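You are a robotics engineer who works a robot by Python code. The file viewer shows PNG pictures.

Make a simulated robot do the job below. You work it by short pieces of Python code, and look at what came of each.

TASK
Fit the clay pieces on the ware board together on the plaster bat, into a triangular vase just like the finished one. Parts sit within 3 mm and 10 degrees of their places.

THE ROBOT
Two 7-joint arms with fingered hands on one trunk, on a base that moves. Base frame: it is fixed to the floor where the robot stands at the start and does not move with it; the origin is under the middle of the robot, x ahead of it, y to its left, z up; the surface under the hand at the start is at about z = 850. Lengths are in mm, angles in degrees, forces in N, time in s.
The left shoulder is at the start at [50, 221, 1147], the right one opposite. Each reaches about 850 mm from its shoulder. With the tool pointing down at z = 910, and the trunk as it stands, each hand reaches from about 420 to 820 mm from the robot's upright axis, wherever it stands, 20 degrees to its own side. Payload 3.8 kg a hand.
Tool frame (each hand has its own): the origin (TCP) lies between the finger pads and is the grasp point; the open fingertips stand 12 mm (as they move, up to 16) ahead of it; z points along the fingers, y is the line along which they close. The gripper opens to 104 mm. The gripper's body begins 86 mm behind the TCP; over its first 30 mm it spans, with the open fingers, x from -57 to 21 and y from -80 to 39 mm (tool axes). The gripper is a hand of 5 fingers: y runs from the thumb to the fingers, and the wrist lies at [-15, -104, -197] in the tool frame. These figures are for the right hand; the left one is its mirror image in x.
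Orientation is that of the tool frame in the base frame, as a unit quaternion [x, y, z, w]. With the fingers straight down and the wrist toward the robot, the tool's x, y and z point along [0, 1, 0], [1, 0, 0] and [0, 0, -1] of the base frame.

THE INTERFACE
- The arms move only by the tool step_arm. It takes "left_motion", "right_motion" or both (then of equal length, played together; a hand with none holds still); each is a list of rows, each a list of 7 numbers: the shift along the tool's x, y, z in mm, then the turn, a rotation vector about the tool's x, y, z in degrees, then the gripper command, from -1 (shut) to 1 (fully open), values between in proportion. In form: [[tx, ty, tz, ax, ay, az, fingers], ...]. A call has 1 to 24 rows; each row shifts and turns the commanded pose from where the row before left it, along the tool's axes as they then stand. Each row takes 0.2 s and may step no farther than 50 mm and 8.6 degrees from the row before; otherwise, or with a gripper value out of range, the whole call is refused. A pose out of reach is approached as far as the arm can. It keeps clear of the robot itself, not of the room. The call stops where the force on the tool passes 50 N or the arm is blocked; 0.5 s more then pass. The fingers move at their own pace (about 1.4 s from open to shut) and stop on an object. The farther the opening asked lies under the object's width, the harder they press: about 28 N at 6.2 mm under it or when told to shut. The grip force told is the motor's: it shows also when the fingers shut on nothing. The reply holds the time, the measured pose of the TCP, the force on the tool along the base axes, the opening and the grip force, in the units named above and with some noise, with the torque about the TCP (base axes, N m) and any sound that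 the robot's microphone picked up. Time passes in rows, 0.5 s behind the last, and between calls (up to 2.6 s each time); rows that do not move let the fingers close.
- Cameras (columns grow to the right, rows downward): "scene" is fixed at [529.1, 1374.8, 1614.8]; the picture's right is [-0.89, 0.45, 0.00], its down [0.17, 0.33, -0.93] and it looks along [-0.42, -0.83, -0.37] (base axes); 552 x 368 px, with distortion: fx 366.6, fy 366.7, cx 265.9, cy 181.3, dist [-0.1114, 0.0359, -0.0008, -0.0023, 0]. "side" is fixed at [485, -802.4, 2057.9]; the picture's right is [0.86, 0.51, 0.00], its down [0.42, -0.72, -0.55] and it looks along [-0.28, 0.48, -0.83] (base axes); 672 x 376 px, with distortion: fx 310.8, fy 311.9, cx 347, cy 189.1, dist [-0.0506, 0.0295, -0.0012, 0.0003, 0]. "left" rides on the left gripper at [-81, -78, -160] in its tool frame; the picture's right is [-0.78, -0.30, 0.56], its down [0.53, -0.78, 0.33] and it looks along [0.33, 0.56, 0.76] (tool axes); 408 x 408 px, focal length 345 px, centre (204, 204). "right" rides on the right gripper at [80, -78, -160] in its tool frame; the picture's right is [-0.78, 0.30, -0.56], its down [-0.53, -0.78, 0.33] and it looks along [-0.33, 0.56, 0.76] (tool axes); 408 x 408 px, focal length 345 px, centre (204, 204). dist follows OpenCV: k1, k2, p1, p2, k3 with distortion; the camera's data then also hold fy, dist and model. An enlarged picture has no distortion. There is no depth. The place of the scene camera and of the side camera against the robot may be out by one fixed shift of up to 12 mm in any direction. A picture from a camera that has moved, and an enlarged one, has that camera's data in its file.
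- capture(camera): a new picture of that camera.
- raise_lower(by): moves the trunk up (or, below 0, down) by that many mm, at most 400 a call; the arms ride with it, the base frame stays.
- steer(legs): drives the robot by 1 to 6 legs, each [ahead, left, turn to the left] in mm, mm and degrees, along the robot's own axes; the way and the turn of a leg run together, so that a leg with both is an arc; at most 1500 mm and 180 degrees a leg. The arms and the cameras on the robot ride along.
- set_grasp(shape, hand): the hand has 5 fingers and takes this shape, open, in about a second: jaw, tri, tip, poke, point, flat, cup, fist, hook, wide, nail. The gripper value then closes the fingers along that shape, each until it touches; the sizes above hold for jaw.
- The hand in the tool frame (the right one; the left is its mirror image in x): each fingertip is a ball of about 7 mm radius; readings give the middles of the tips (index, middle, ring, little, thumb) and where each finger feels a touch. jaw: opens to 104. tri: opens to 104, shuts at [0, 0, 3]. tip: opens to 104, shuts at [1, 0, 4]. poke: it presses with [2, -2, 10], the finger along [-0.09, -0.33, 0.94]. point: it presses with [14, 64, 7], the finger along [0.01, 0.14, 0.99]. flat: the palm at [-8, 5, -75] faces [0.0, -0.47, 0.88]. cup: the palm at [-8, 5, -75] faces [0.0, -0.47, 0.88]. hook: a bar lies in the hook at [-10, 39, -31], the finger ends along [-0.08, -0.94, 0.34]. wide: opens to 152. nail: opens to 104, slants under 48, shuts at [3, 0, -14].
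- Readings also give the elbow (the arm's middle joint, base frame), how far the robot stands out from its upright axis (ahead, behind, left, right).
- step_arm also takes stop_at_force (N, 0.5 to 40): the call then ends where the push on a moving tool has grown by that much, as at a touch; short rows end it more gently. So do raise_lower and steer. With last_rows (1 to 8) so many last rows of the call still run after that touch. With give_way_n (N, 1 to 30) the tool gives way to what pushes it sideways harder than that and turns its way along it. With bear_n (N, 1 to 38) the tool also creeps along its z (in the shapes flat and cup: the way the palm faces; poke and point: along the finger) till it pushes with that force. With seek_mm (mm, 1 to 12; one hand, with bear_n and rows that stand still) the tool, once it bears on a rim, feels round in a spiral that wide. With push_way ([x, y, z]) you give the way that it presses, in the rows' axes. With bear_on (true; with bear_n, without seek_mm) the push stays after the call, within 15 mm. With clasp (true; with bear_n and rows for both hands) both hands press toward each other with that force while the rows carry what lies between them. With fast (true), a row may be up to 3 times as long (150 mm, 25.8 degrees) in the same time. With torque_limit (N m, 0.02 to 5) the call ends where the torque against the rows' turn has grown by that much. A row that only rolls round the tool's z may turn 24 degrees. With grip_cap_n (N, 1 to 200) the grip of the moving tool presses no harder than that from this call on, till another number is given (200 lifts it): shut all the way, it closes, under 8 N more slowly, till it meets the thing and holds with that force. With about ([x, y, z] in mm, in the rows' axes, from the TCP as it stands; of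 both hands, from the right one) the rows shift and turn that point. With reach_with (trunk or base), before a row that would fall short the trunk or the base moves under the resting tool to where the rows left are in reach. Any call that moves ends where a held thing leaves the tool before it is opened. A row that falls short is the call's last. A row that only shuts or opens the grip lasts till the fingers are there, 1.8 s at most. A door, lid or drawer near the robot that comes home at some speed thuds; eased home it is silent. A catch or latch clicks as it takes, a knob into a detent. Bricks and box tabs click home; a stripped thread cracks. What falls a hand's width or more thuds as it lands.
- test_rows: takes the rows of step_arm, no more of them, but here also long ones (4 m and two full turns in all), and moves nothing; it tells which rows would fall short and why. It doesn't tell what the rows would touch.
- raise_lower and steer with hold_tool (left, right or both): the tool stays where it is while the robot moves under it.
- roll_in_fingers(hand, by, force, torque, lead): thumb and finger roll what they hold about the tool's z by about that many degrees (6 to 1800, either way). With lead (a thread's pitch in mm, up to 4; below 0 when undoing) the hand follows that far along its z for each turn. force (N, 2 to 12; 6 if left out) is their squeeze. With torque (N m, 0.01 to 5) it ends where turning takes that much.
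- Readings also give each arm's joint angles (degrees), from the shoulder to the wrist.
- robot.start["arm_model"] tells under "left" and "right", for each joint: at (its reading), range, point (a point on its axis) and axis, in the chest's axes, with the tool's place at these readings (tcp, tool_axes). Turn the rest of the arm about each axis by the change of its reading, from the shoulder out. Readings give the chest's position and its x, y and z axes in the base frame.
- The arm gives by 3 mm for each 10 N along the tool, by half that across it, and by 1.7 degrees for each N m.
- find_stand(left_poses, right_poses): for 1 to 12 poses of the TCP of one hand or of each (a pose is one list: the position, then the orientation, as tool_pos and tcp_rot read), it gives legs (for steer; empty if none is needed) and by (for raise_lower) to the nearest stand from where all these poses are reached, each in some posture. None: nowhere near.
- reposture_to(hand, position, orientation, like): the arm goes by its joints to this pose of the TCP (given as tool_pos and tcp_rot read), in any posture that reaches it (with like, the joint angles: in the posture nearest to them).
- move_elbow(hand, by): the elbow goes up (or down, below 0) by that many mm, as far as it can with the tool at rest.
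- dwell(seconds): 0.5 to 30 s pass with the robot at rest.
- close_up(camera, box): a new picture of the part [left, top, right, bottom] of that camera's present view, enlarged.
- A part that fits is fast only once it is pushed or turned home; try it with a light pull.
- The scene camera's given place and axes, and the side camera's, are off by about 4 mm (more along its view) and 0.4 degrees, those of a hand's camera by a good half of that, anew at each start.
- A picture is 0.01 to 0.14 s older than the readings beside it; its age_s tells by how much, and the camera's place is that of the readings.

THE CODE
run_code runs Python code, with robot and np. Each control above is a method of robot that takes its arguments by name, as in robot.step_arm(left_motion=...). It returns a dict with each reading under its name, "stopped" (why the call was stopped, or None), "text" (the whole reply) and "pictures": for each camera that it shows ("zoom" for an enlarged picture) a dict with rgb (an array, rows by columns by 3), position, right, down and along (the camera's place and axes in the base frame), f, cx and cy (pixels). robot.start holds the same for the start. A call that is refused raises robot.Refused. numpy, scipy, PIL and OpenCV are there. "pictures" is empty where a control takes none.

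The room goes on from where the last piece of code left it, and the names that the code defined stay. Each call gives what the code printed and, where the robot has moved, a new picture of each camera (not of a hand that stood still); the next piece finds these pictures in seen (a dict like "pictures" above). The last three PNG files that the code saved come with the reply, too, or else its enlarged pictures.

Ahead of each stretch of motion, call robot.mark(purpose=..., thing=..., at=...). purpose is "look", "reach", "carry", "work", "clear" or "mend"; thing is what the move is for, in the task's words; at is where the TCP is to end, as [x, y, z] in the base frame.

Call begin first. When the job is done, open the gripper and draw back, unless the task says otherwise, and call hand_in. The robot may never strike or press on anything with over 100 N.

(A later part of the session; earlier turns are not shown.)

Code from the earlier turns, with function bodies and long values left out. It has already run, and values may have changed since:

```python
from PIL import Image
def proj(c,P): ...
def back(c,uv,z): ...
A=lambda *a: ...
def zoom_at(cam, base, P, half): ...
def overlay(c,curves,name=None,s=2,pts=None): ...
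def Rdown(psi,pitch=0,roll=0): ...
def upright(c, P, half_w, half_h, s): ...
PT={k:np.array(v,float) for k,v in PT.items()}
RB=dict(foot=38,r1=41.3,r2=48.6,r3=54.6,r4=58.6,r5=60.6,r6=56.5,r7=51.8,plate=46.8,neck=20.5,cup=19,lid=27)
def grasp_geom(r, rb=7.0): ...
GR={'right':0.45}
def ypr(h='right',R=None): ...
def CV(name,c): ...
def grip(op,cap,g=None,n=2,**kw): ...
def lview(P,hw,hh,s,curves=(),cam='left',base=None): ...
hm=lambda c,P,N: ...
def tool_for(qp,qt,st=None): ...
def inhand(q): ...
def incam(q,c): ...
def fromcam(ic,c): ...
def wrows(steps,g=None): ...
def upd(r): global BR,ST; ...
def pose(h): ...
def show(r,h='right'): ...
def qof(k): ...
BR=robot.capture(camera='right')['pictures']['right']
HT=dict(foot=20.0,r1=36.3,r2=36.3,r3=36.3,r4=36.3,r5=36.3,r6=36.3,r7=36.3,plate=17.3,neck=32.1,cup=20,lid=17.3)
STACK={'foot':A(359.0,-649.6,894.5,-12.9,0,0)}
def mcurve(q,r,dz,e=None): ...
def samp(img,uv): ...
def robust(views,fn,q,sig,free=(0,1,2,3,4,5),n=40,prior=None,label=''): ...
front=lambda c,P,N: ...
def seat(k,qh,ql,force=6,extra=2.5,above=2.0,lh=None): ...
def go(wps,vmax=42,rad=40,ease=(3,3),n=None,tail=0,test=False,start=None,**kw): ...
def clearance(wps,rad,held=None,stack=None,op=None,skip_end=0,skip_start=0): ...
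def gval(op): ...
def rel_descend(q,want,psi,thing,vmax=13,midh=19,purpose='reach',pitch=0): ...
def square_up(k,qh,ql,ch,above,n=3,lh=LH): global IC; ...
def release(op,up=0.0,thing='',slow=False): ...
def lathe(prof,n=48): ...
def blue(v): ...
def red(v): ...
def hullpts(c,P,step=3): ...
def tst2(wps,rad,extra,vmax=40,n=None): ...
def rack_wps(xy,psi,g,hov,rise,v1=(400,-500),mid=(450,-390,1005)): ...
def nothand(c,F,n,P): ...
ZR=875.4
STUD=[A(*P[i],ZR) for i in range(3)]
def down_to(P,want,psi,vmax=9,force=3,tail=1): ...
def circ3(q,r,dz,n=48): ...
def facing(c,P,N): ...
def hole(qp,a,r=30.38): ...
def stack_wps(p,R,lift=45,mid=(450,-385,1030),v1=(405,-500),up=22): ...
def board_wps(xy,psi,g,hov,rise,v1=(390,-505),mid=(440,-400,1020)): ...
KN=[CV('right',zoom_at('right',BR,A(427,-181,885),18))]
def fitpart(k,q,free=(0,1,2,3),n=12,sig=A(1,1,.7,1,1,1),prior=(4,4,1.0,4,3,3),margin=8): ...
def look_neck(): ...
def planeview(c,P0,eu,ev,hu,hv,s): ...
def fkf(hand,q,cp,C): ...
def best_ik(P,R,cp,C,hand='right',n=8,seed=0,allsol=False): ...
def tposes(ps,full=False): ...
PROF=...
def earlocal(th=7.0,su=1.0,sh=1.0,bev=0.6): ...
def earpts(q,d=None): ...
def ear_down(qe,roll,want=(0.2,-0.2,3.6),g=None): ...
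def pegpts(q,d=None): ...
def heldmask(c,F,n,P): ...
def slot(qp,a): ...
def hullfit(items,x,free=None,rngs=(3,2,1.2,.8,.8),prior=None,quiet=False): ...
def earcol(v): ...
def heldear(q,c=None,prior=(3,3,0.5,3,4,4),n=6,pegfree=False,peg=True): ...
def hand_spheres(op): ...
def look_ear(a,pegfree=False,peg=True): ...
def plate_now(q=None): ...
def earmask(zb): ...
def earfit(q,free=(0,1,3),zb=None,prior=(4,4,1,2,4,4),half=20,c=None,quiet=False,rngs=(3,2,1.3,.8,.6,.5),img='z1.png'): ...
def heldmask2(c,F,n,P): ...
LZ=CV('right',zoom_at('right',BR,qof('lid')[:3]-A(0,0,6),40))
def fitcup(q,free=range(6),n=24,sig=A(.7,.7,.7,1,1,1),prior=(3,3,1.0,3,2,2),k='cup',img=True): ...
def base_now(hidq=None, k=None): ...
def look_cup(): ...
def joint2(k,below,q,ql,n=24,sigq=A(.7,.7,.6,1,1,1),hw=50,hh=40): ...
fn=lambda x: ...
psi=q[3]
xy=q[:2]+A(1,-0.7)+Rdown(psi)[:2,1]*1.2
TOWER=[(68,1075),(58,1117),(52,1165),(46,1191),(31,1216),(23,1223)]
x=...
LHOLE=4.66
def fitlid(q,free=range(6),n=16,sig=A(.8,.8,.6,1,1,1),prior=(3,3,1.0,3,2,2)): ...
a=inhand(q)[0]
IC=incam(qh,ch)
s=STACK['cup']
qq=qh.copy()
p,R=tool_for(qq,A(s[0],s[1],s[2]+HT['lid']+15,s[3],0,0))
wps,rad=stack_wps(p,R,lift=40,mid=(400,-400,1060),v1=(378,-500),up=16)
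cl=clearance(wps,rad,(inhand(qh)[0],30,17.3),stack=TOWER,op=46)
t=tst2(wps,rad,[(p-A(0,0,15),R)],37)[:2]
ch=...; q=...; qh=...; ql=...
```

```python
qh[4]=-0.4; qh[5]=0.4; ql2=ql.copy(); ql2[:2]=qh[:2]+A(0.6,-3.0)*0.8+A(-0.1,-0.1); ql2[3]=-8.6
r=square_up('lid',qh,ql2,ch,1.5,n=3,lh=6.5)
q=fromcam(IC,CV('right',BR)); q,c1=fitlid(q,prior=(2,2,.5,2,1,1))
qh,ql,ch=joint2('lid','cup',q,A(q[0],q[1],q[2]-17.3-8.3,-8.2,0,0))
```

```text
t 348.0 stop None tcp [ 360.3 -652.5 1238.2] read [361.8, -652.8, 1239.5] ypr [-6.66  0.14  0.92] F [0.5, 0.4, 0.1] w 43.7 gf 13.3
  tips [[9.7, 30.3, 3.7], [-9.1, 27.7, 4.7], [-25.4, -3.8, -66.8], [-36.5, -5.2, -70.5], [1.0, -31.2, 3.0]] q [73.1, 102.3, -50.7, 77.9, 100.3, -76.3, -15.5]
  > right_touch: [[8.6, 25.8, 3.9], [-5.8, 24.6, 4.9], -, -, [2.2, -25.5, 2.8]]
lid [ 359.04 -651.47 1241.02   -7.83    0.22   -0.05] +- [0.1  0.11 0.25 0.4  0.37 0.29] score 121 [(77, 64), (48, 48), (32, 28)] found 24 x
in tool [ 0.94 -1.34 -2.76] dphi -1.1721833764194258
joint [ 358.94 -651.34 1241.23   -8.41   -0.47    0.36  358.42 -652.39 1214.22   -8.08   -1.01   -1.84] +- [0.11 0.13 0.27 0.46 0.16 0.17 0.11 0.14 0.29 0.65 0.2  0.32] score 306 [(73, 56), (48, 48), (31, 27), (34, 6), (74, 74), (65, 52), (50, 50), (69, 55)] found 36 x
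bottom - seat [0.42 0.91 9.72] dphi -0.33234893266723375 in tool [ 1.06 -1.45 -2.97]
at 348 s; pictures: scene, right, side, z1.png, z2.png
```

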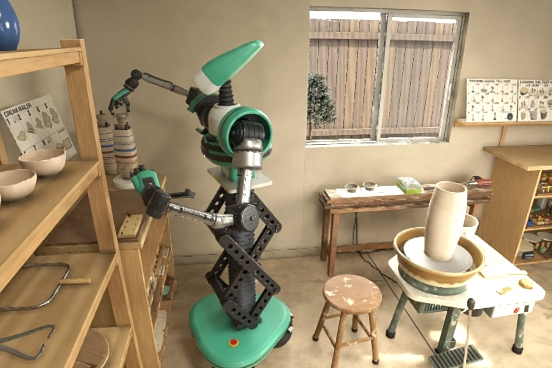

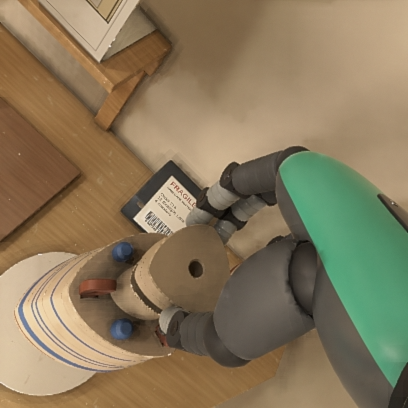

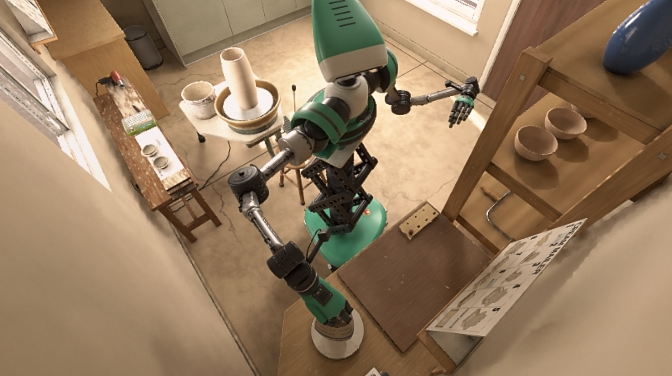

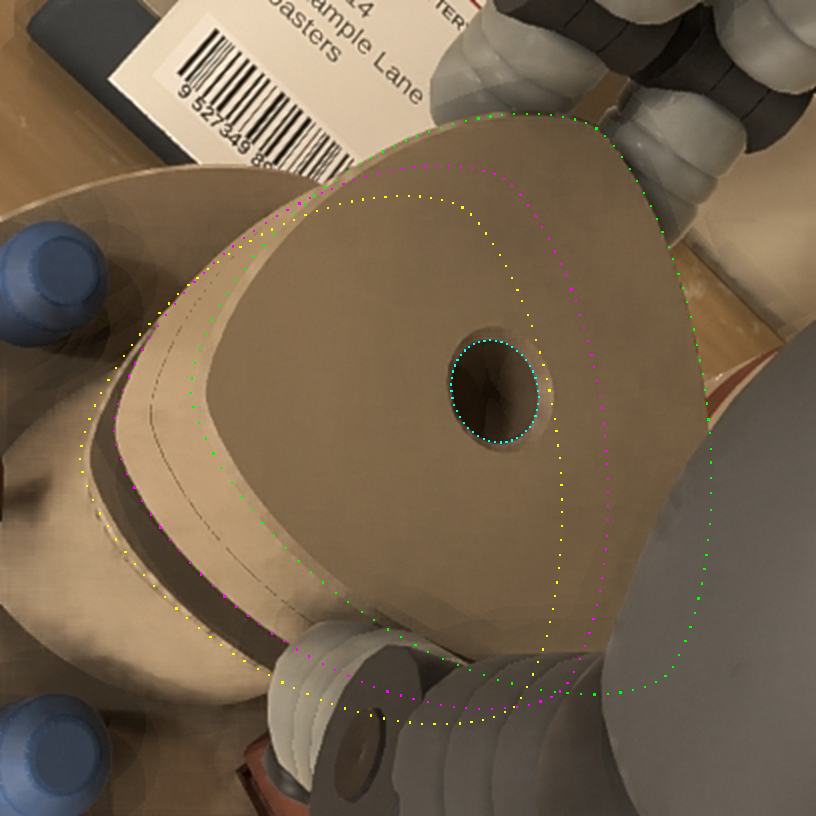

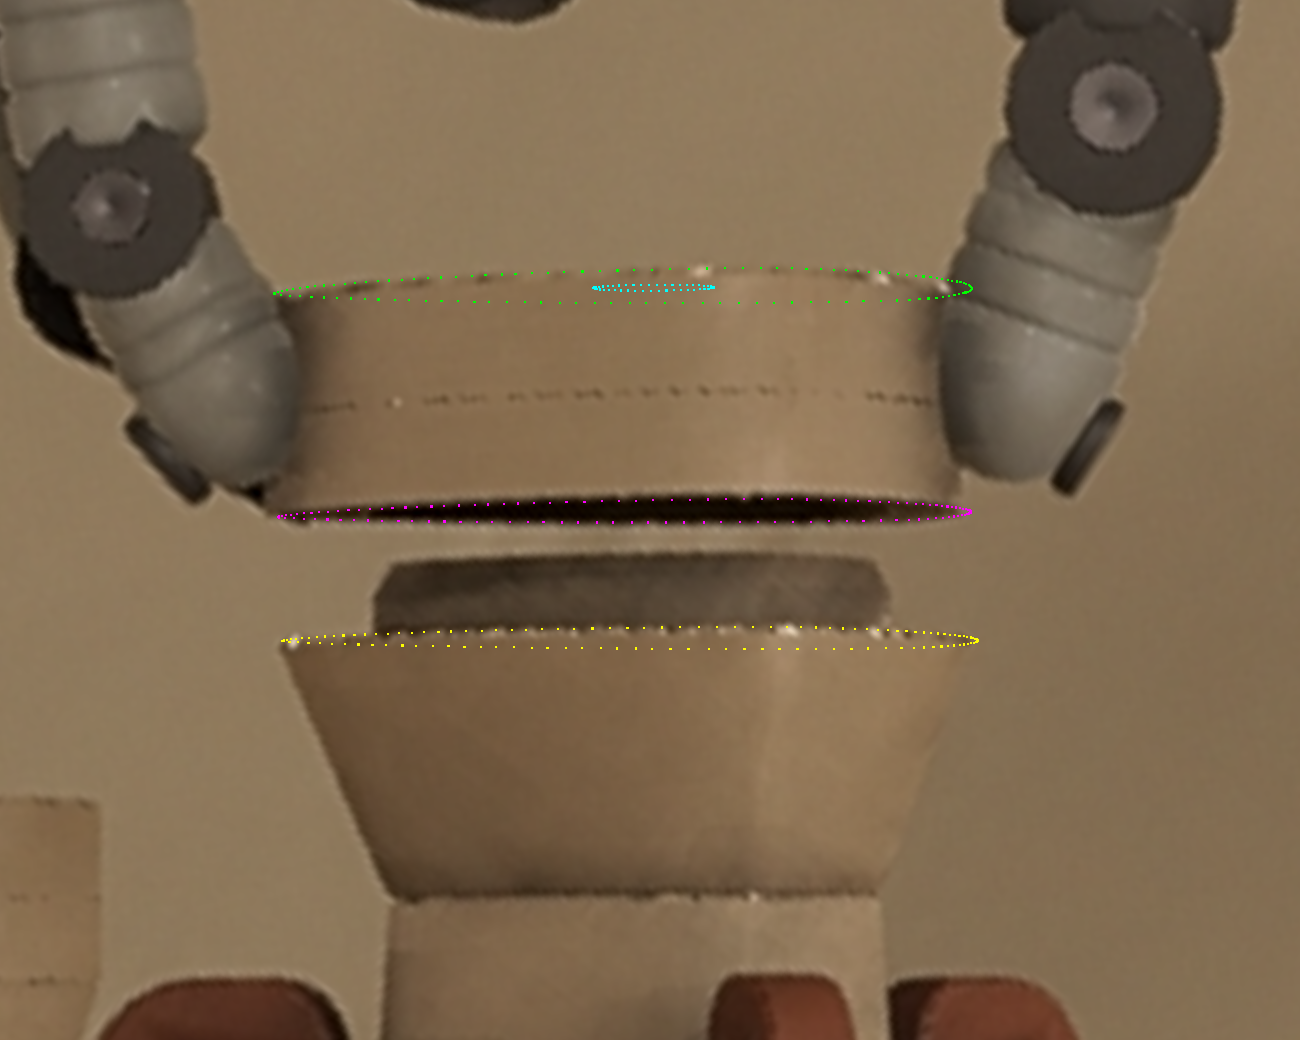

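```python
qh[4]=0.0; IC=incam(qh,ch); ql2=ql.copy(); ql2[:2]=qh[:2]+A(-0.55,-0.85); ql2[3]=-8.6
r=seat('lid',qh,ql2,force=3.0,extra=1.0,above=1.0,lh=6.5)
P=STACK['cup'][:3]+A(0,0,0); lview(P,50,40,13).save('z2.png')
```

```text
t 349.7 stop None tcp [ 358.4 -654.1 1229.5] read [358.5, -653.1, 1229.2] ypr [-6.72 -0.45  0.72] F [-0.2, -0.8, 0.7] w 43.2 gf 13.1
  tips [[9.7, 30.3, 3.7], [-9.1, 27.7, 4.7], [-25.4, -3.8, -66.8], [-36.5, -5.2, -70.5], [0.0, -30.7, 3.1]] q [72.9, 103.9, -53.2, 79.2, 101.9, -73.4, -15.9]
  > right_touch: [[7.9, 25.6, 4.2], [-6.1, 25.2, 3.4], -, -, [-0.1, -26.1, 2.8]]
part by rigid grip [ 357.08 -652.95 1232.49   -8.48   -0.27   -0.2 ] above seat 0.97
at 350 s; pictures: scene, right, side, z2.png
```

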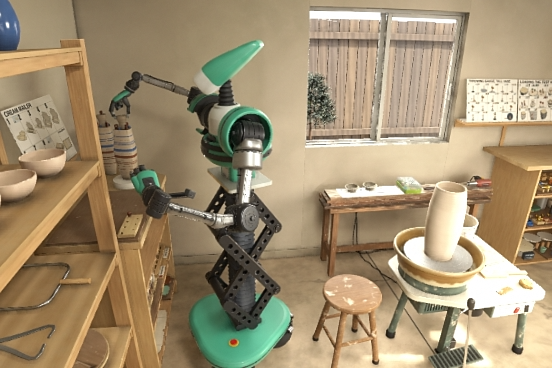

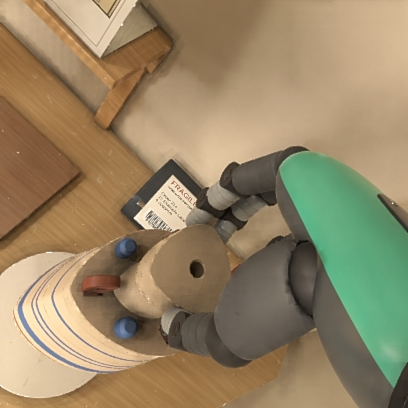

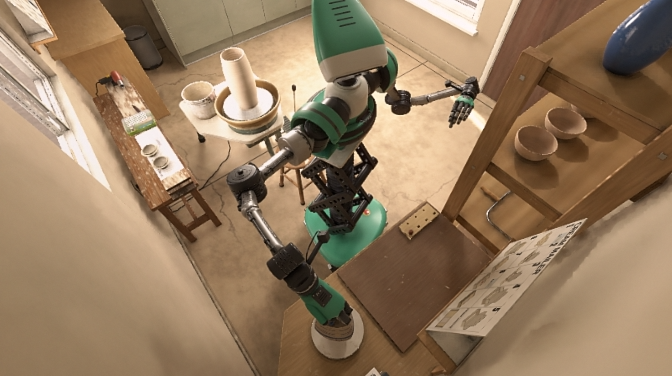

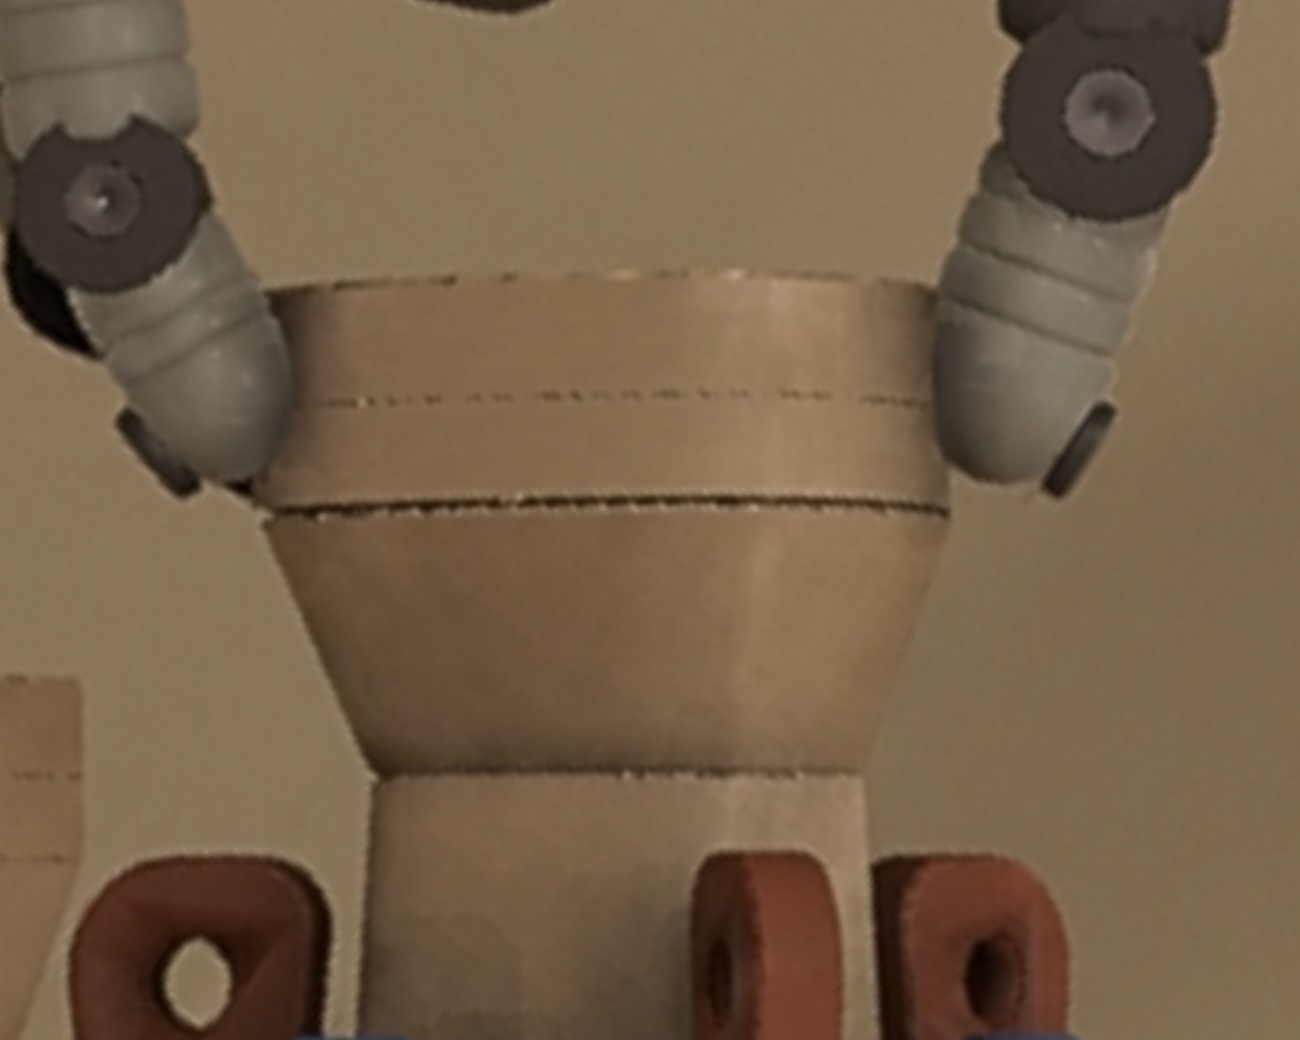

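```python
import inspect
print(pose('right') if True else None)
print(STACK.keys(), TOWER, GR)
```

```text
(array([ 358.42, -654.14, 1229.52]), array([[ 0.12,  0.99,  0.01],
       [ 0.99, -0.12,  0.01],
       [ 0.01,  0.01, -1.  ]]))
dict_keys(['foot', 'r1', 'r2', 'r3', 'r4', 'r5', 'r6', 'r7', 'plate', 'neck', 'cup']) [(68, 1075), (58, 1117), (52, 1165), (46, 1191), (31, 1216), (23, 1223)] {'right': -0.538}
at 350 s; pictures: none, as the robot has not moved
```

```python
r=release(70,-0.5,'lid')
im=lview(STACK['cup'][:3],50,40,13)
print(type(im))
try:
    im.save('z2.png')
except Exception as e:
    print(e)
q,ch=fitlid(A(357.8,-652.6,1233.3,-8.5,0,0))
print(q)
```

```text
t 351.5 stop None tcp [ 359.  -654.9 1228.5] read [359.9, -653.4, 1228.4] ypr [-6.69 -0.34  0.62] F [0.1, -0.3, -0.1] w 70.3 gf 0.2
  tips [[8.8, 41.6, 3.5], [-8.8, 42.1, 4.1], [-24.7, -7.4, -55.8], [-35.8, -8.9, -63.6], [0.4, -42.8, 2.7]] q [72.9, 104.0, -53.4, 79.3, 102.0, -73.2, -16.0]
<class 'PIL.Image.Image'>
lid [ 357.5  -653.72 1233.69   -6.16   -0.06    0.06] +- [0.12 0.14 0.29 0.38 0.35 0.31] score 116 [(76, 65), (48, 48), (39, 29)] found 24 x
in tool [ 1.1  -1.63 -5.18] dphi 0.5291218648206426
[ 357.5  -653.72 1233.69   -6.16   -0.06    0.06]
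at 351 s; pictures: scene, right, side, z2.png, z1.png
```

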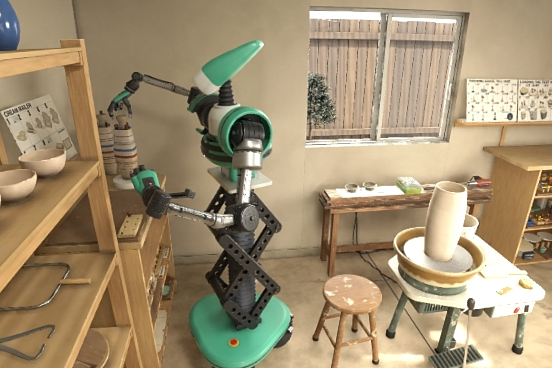

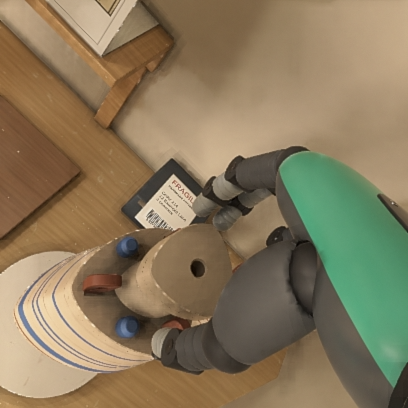

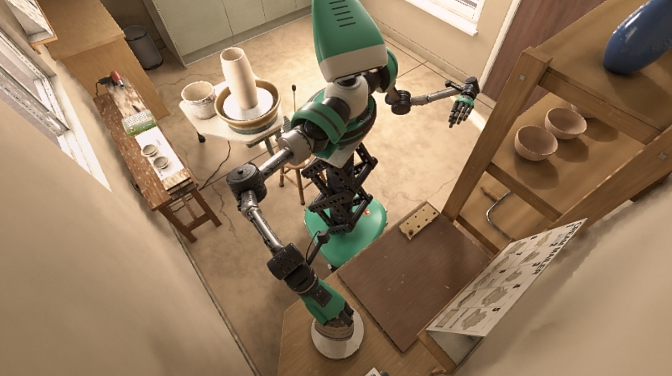

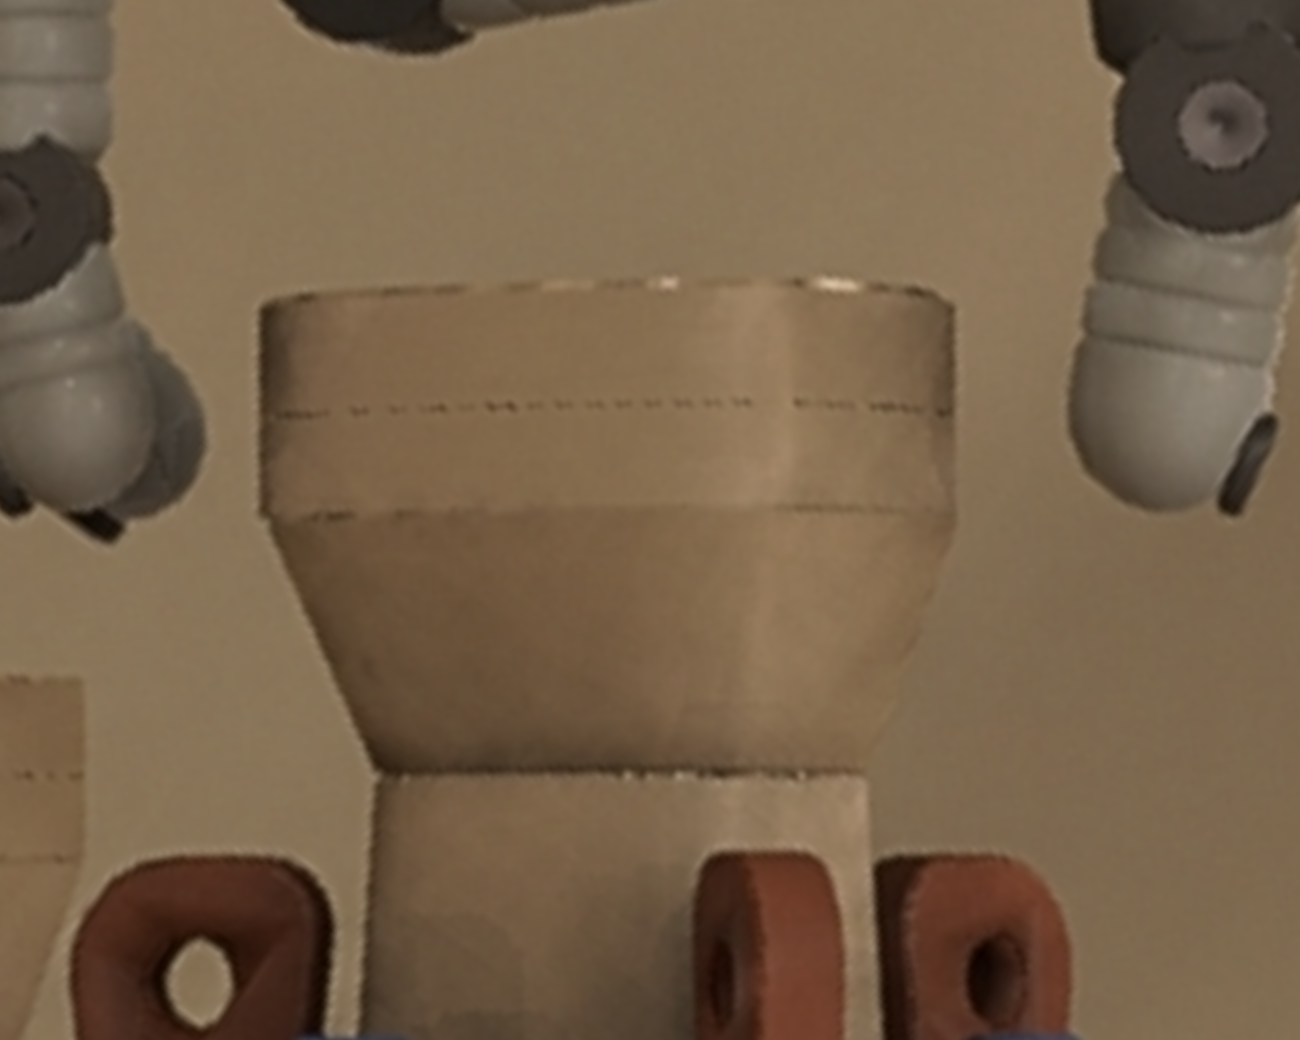

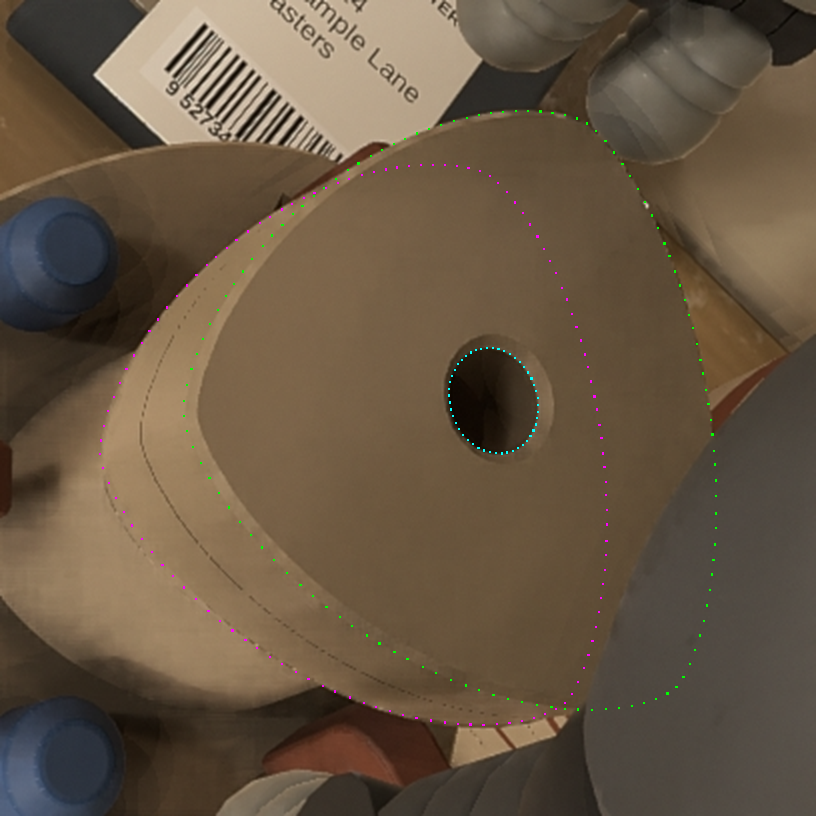

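```python
STACK['lid']=A(357.6,-653.0,1233.4,-7,0,0)
TOWER=[(68,1075),(58,1117),(52,1165),(46,1191),(31,1234)]
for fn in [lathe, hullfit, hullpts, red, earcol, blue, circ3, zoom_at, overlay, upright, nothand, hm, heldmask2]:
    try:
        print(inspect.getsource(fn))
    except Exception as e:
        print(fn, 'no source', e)
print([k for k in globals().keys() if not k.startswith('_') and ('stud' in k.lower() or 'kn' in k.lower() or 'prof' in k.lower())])
print(type(KN[0]), KN[0].keys() if hasattr(KN[0],'keys') else None, ZR)
```

```text
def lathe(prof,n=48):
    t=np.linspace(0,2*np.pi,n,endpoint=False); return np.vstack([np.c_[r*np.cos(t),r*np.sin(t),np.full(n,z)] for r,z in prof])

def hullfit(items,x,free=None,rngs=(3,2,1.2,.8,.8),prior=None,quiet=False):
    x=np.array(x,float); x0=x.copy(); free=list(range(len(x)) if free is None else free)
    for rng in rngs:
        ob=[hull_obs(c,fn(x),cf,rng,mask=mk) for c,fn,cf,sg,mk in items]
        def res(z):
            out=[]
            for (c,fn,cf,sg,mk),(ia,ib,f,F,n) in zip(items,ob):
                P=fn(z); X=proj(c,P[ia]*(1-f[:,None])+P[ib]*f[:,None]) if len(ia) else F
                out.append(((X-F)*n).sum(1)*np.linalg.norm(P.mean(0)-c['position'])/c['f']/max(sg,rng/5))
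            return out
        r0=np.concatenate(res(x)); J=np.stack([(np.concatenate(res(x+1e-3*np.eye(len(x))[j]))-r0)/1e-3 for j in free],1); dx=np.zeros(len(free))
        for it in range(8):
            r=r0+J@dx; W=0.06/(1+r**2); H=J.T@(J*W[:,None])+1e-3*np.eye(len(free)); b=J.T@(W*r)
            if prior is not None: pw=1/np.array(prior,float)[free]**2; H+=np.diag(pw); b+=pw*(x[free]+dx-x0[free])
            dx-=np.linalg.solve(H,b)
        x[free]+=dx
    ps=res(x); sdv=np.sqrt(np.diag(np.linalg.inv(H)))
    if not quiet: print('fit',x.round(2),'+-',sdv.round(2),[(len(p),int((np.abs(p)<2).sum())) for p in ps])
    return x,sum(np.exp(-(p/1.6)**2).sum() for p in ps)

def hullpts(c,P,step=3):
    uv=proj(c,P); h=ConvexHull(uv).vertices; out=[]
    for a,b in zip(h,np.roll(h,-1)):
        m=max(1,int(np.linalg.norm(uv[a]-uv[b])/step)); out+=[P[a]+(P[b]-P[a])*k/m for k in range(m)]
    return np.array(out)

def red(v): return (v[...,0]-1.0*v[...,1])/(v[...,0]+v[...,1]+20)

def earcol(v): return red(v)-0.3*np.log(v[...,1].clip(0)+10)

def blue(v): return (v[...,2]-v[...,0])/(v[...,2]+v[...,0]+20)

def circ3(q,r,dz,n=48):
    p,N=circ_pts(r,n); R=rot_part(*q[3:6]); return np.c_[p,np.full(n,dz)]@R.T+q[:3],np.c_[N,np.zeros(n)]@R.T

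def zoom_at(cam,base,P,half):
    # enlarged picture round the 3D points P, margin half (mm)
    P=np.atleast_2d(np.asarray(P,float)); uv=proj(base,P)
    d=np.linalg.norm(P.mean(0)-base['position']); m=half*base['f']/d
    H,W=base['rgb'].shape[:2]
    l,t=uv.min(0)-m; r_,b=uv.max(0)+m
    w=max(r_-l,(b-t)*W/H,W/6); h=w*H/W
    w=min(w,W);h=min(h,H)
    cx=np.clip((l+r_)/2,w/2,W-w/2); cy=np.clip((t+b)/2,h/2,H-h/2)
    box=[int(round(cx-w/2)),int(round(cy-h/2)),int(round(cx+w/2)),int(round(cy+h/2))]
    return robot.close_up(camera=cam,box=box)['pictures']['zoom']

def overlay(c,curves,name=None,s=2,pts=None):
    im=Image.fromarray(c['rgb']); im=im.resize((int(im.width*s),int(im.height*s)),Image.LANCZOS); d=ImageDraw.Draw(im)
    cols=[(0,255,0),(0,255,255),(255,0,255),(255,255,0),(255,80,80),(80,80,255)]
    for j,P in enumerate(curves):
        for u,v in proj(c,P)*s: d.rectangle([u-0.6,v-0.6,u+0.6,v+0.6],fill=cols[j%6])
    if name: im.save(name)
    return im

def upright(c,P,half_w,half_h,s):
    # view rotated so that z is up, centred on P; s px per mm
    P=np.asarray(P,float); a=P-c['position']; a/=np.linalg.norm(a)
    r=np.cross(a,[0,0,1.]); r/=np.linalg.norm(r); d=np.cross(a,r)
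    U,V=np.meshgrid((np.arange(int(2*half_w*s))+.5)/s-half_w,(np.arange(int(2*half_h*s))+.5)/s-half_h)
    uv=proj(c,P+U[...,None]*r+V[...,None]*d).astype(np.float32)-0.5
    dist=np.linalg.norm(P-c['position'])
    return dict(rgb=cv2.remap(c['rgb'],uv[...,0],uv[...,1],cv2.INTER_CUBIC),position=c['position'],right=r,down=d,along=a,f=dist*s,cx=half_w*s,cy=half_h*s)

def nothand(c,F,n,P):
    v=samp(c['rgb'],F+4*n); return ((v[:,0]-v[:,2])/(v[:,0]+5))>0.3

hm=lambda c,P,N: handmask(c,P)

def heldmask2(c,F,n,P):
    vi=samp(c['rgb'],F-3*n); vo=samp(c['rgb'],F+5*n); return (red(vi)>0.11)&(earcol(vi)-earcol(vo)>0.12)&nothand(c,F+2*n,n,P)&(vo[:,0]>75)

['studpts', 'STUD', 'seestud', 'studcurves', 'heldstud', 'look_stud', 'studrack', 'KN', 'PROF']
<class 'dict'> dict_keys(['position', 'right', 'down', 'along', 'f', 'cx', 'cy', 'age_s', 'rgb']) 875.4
at 351 s; pictures: none, as the robot has not moved
```

```python
print(STUD, PROF if len(str(PROF))<600 else 'long')
Image.fromarray(KN[0]['rgb']).resize((816,816),Image.LANCZOS).save('z1.png')
lview(A(455,-885,1235),40,30,14).save('z2.png')
```

```text
[array([ 396.47, -139.27,  875.4 ]), array([413.43, -92.3 , 875.4 ]), array([430.38, -45.3 , 875.4 ])] [[ 7.7  0. ]
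 [ 9.6 18.3]
 [ 9.3 20.7]
 [ 8.  23. ]
 [ 5.8 24.7]
 [ 2.5 25.6]
 [-0.8 25.8]
 [-5.3 25.6]
 [-7.6 24.7]
 [-9.1 23. ]
 [-9.7 20.6]
 [-7.7  0. ]]
at 351 s; pictures: z1.png, z2.png
```

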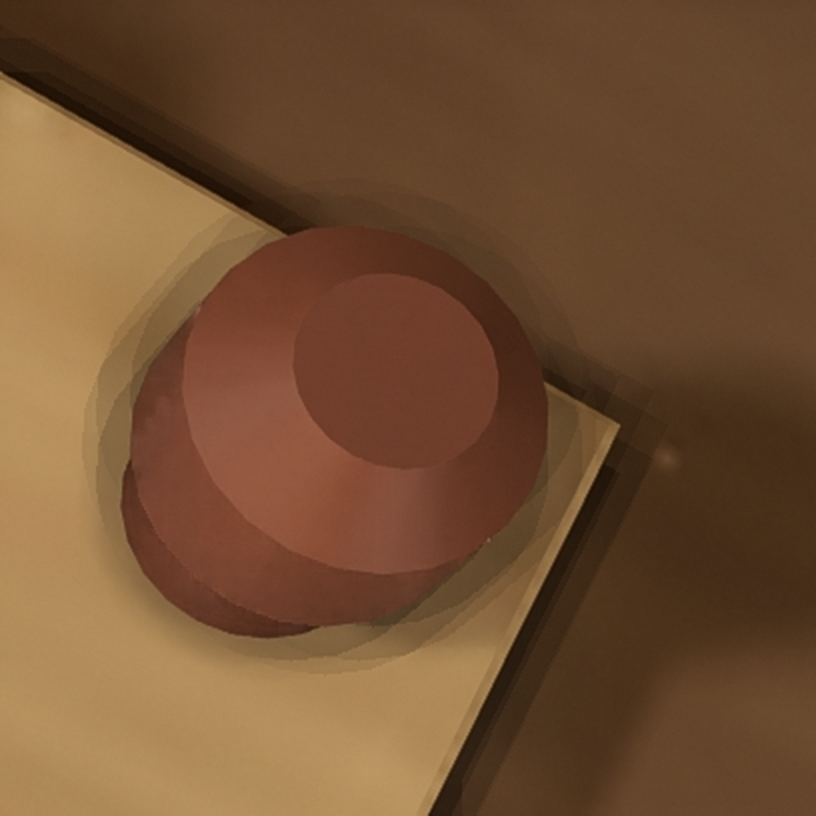

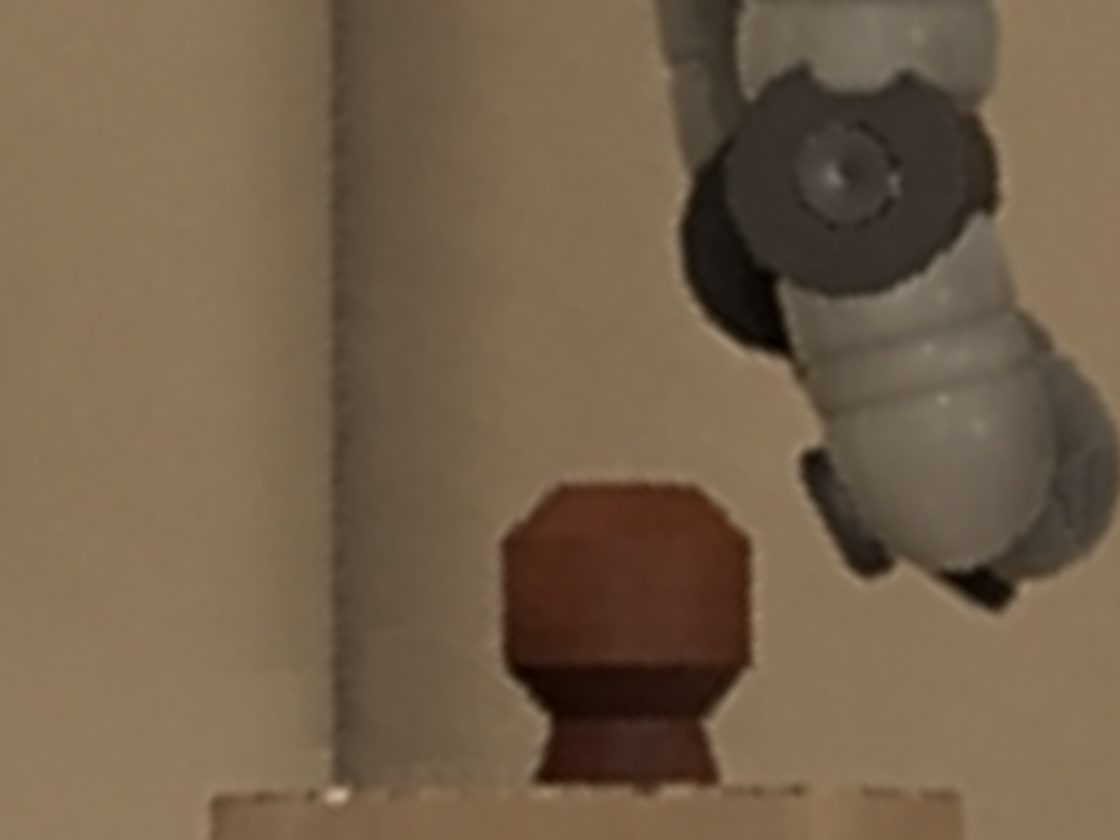

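```python
KP=dict(top=(5.0,22.0),sh=(9.0,18.0),lo=(9.0,9.0),base=(7.0,0.0))
def knobcurves(q,K=KP): return [circ3(q,*K['top']),circ3(q,*K['sh']),circ3(q,*K['lo']),circ3(q,*K['base'])]
c=CV('right',KN[0]) if False else KN[0]
# manual points
s=816/408
def ray_z(uv,z): return back(c,np.array(uv,float)/s,z)
print(ray_z((396,371),ZR+22), ray_z((366,399),ZR+18))
q0=np.r_[ray_z((396,371),ZR+22)[:2],ZR,0,0,0]
overlay(c,[p[0] for p in knobcurves(q0)],'z1.png',s=2)
print(q0, c['position'])
```

```text
[ 425.04 -176.39  897.4 ] [ 424.96 -176.25  893.4 ]
[ 425.04 -176.39  875.4     0.      0.      0.  ] [ 347.41 -123.12 1082.3 ]
at 351 s; pictures: z1.png
```

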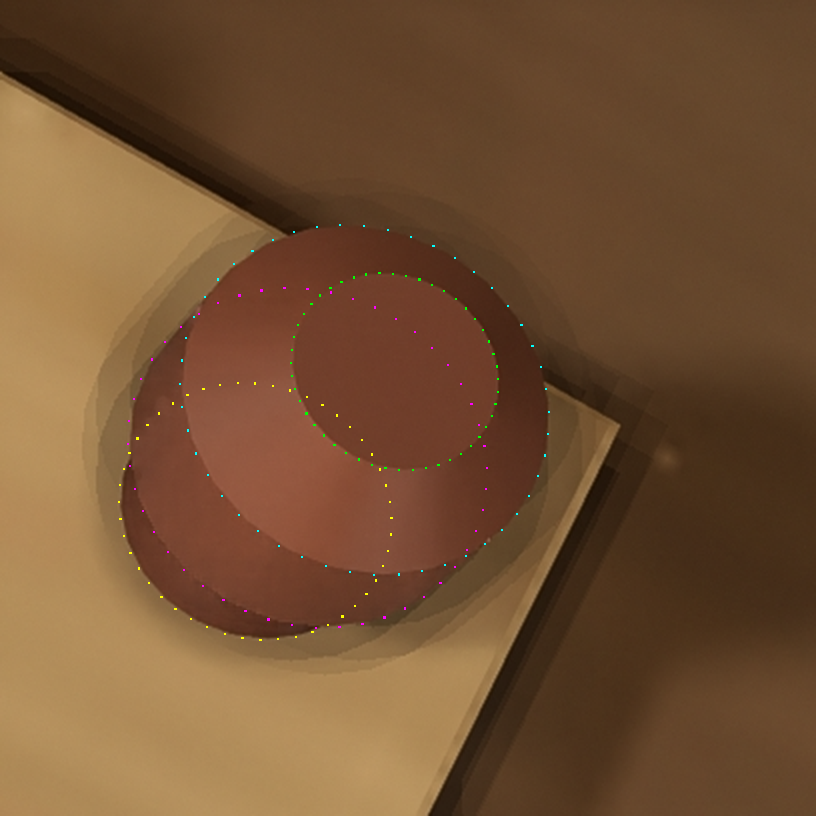

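```python
KNOB=A(425.0,-176.4,ZR); psi=-20; WANT=A(0,1.2,17.2)
xy=(KNOB-Rdown(psi)@WANT)[:2]
wps,rad=rack_wps(xy,psi,gval(32),920,1264)
print(clearance(wps,rad,stack=TOWER,op=90))
print(tst2(wps,rad,[(A(*xy,892),Rdown(psi))])[:2])
for w in wps: print(w[0],w[2])
```

```text
{'shelf': 119, 'post': 108, 'rail': 108, 'model': 108, 'stack': 29}
(21, 'every row is in reach')
[ 359.03 -654.95 1268.  ] 0.34615384615384626
[ 400. -500. 1262.] -0.019230769230769162
[ 450. -390. 1005.] -0.3846153846153846
[ 424.87 -180.99  954.  ] -0.3846153846153846
[ 423.87 -175.99  920.  ] -0.3846153846153846
at 351 s; pictures: scene, side
```

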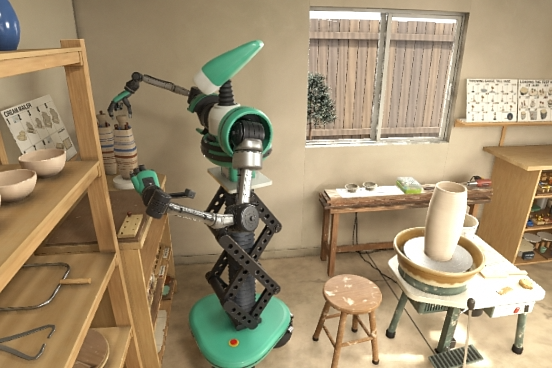

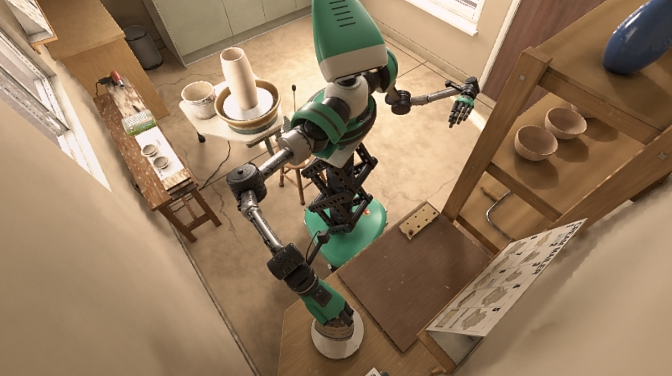

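```python
robot.mark(purpose='reach',thing='knob',at=[float(xy[0]),float(xy[1]),892.6])
r=go(wps,vmax=40,rad=rad,tail=1)
c=CV('right',zoom_at('right',BR,KNOB+A(0,0,11),22))
overlay(c,[p[0] for p in knobcurves(np.r_[KNOB,0,0,0])],'z1.png',s=2)
```

```text
t 356.1 stop None tcp [ 427.3 -173.7  919.7] read [426.3, -172.7, 920.2] ypr [-20.23  -0.31   0.28] F [-0.4, -0.6, -0.6] w 33.8 gf 0.1
  tips [[9.2, 22.7, 3.8], [-9.2, 23.4, 4.2], [-25.5, -7.2, -54.8], [-35.9, -8.2, -62.4], [0.5, -23.8, 2.9]] q [50.3, 53.9, -76.8, 122.0, 21.6, -83.8, 90.7]
at 356 s; pictures: scene, right, side, z1.png
```

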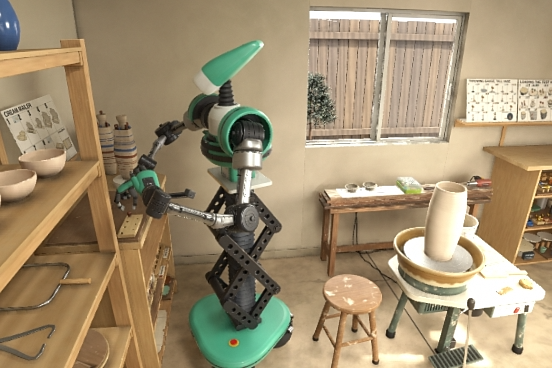

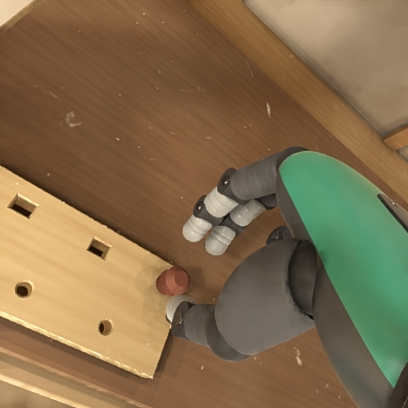

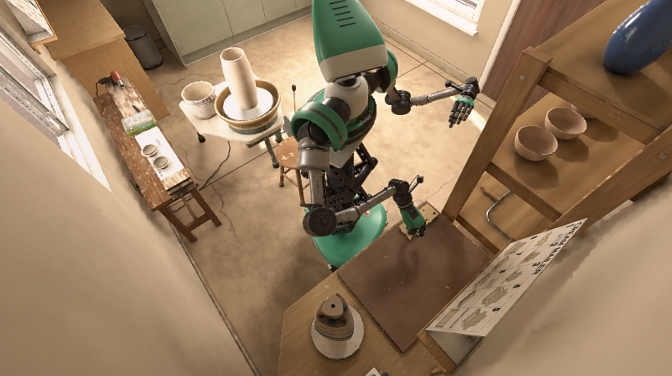

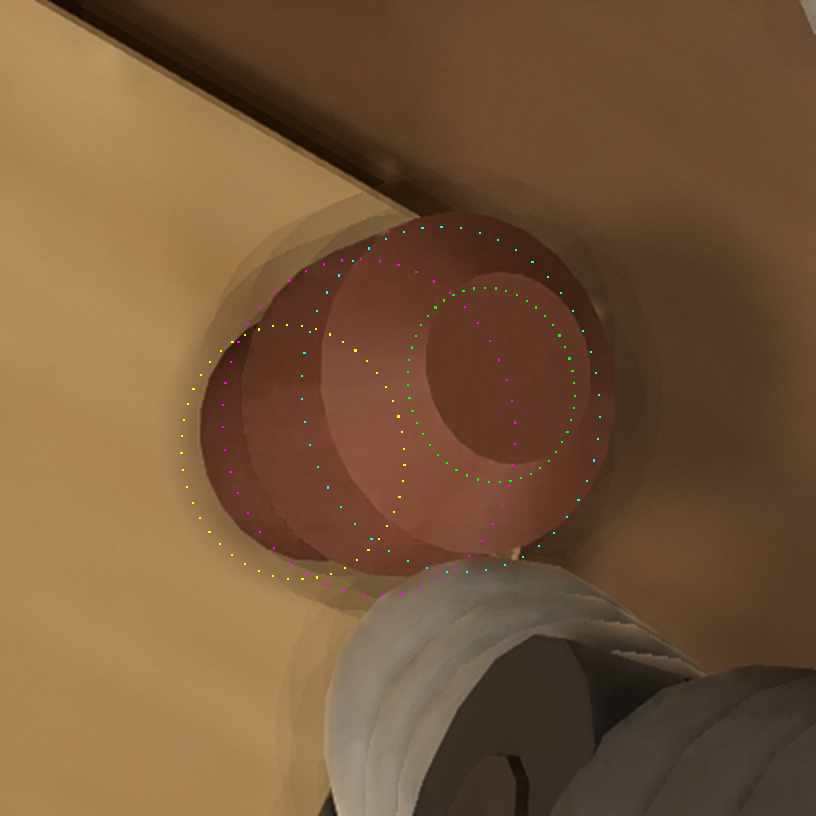

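```python
KP=dict(top=(4.95,22.0),sh=(8.9,18.0),lo=(8.9,9.0),base=(6.9,0.0))
def knobcurves(q): return [circ3(q,*KP['top']),circ3(q,*KP['sh']),circ3(q,*KP['lo']),circ3(q,*KP['base'])]
def isred(c,P,N):
    v=samp(c['rgb'],proj(c,P-0.6*N)); w=samp(c['rgb'],proj(c,P+0.8*N))
    return (red(v)>0.12)&(((w[:,0]-w[:,2])/(w[:,0]+5))>0.3)
rfront=lambda c,P,N:isred(c,P,N)&(facing(c,P,N)>0.15)
P0=back(c,A(508,368)/2,ZR+22)-A(0,0,22)
q=robust([(c,[(0,0,isred),(1,0,isred),(2,0,rfront),(3,0,rfront)],0.1)],knobcurves,np.r_[P0,0,0,0],A(.4,.4,.1,0,1,1),free=(0,1),n=10,prior=(3,3,0.7,1,8,8),label='knob')
overlay(c,[p[0] for p in knobcurves(q)],'z1.png',s=2)
print(inhand(q)[0])
```

```text
knob [ 425.99 -177.38  875.4     0.      0.      0.  ] +- [0.04 0.04] score 117 [(41, 41), (48, 45), (17, 16), (19, 19)] found 15 x
[-4.14 -0.14 44.3 ]
at 356 s; pictures: z1.png
```

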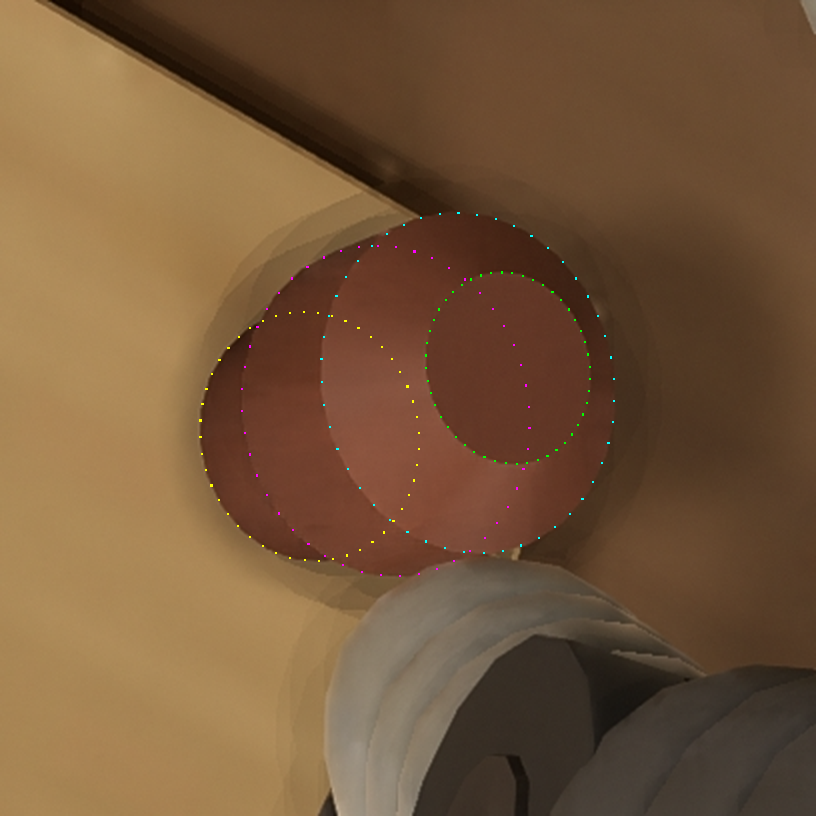

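```python
KNOB=q[:3].copy()
r=down_to(KNOB,(-0.5,0.8,17.0),psi,vmax=9,force=3,tail=1)
c=CV('right',zoom_at('right',BR,KNOB+A(0,0,11),26))
q=robust([(c,[(0,0,isred),(1,0,isred),(2,0,rfront),(3,0,rfront)],0.1)],knobcurves,np.r_[KNOB,0,0,0],A(1,1,.1,0,1,1),free=(0,1),n=24,prior=(3,3,0.7,1,8,8),label='knob')
overlay(c,[p[0] for p in knobcurves(q)],'z1.png',s=2)
print(inhand(q)[0])
```

```text
t 358.1 stop None tcp [ 424.3 -177.5  892.8] read [425.0, -176.7, 893.1] ypr [-20.11   0.41  -0.11] F [0.5, -0.6, 0.3] w 33.8 gf 0.0
  tips [[9.2, 22.7, 3.8], [-9.2, 23.4, 4.2], [-25.5, -7.2, -54.8], [-35.9, -8.2, -62.4], [0.5, -23.8, 2.9]] q [48.1, 53.3, -77.9, 119.0, 19.4, -81.0, 91.1]
knob [ 424.81 -177.18  875.4     0.      0.      0.  ] +- [0.04 0.04] score 114 [(44, 43), (46, 42), (17, 14), (19, 19)] found 35 x
[ 0.51  0.47 17.4 ]
at 358 s; pictures: scene, right, side, z1.png
```

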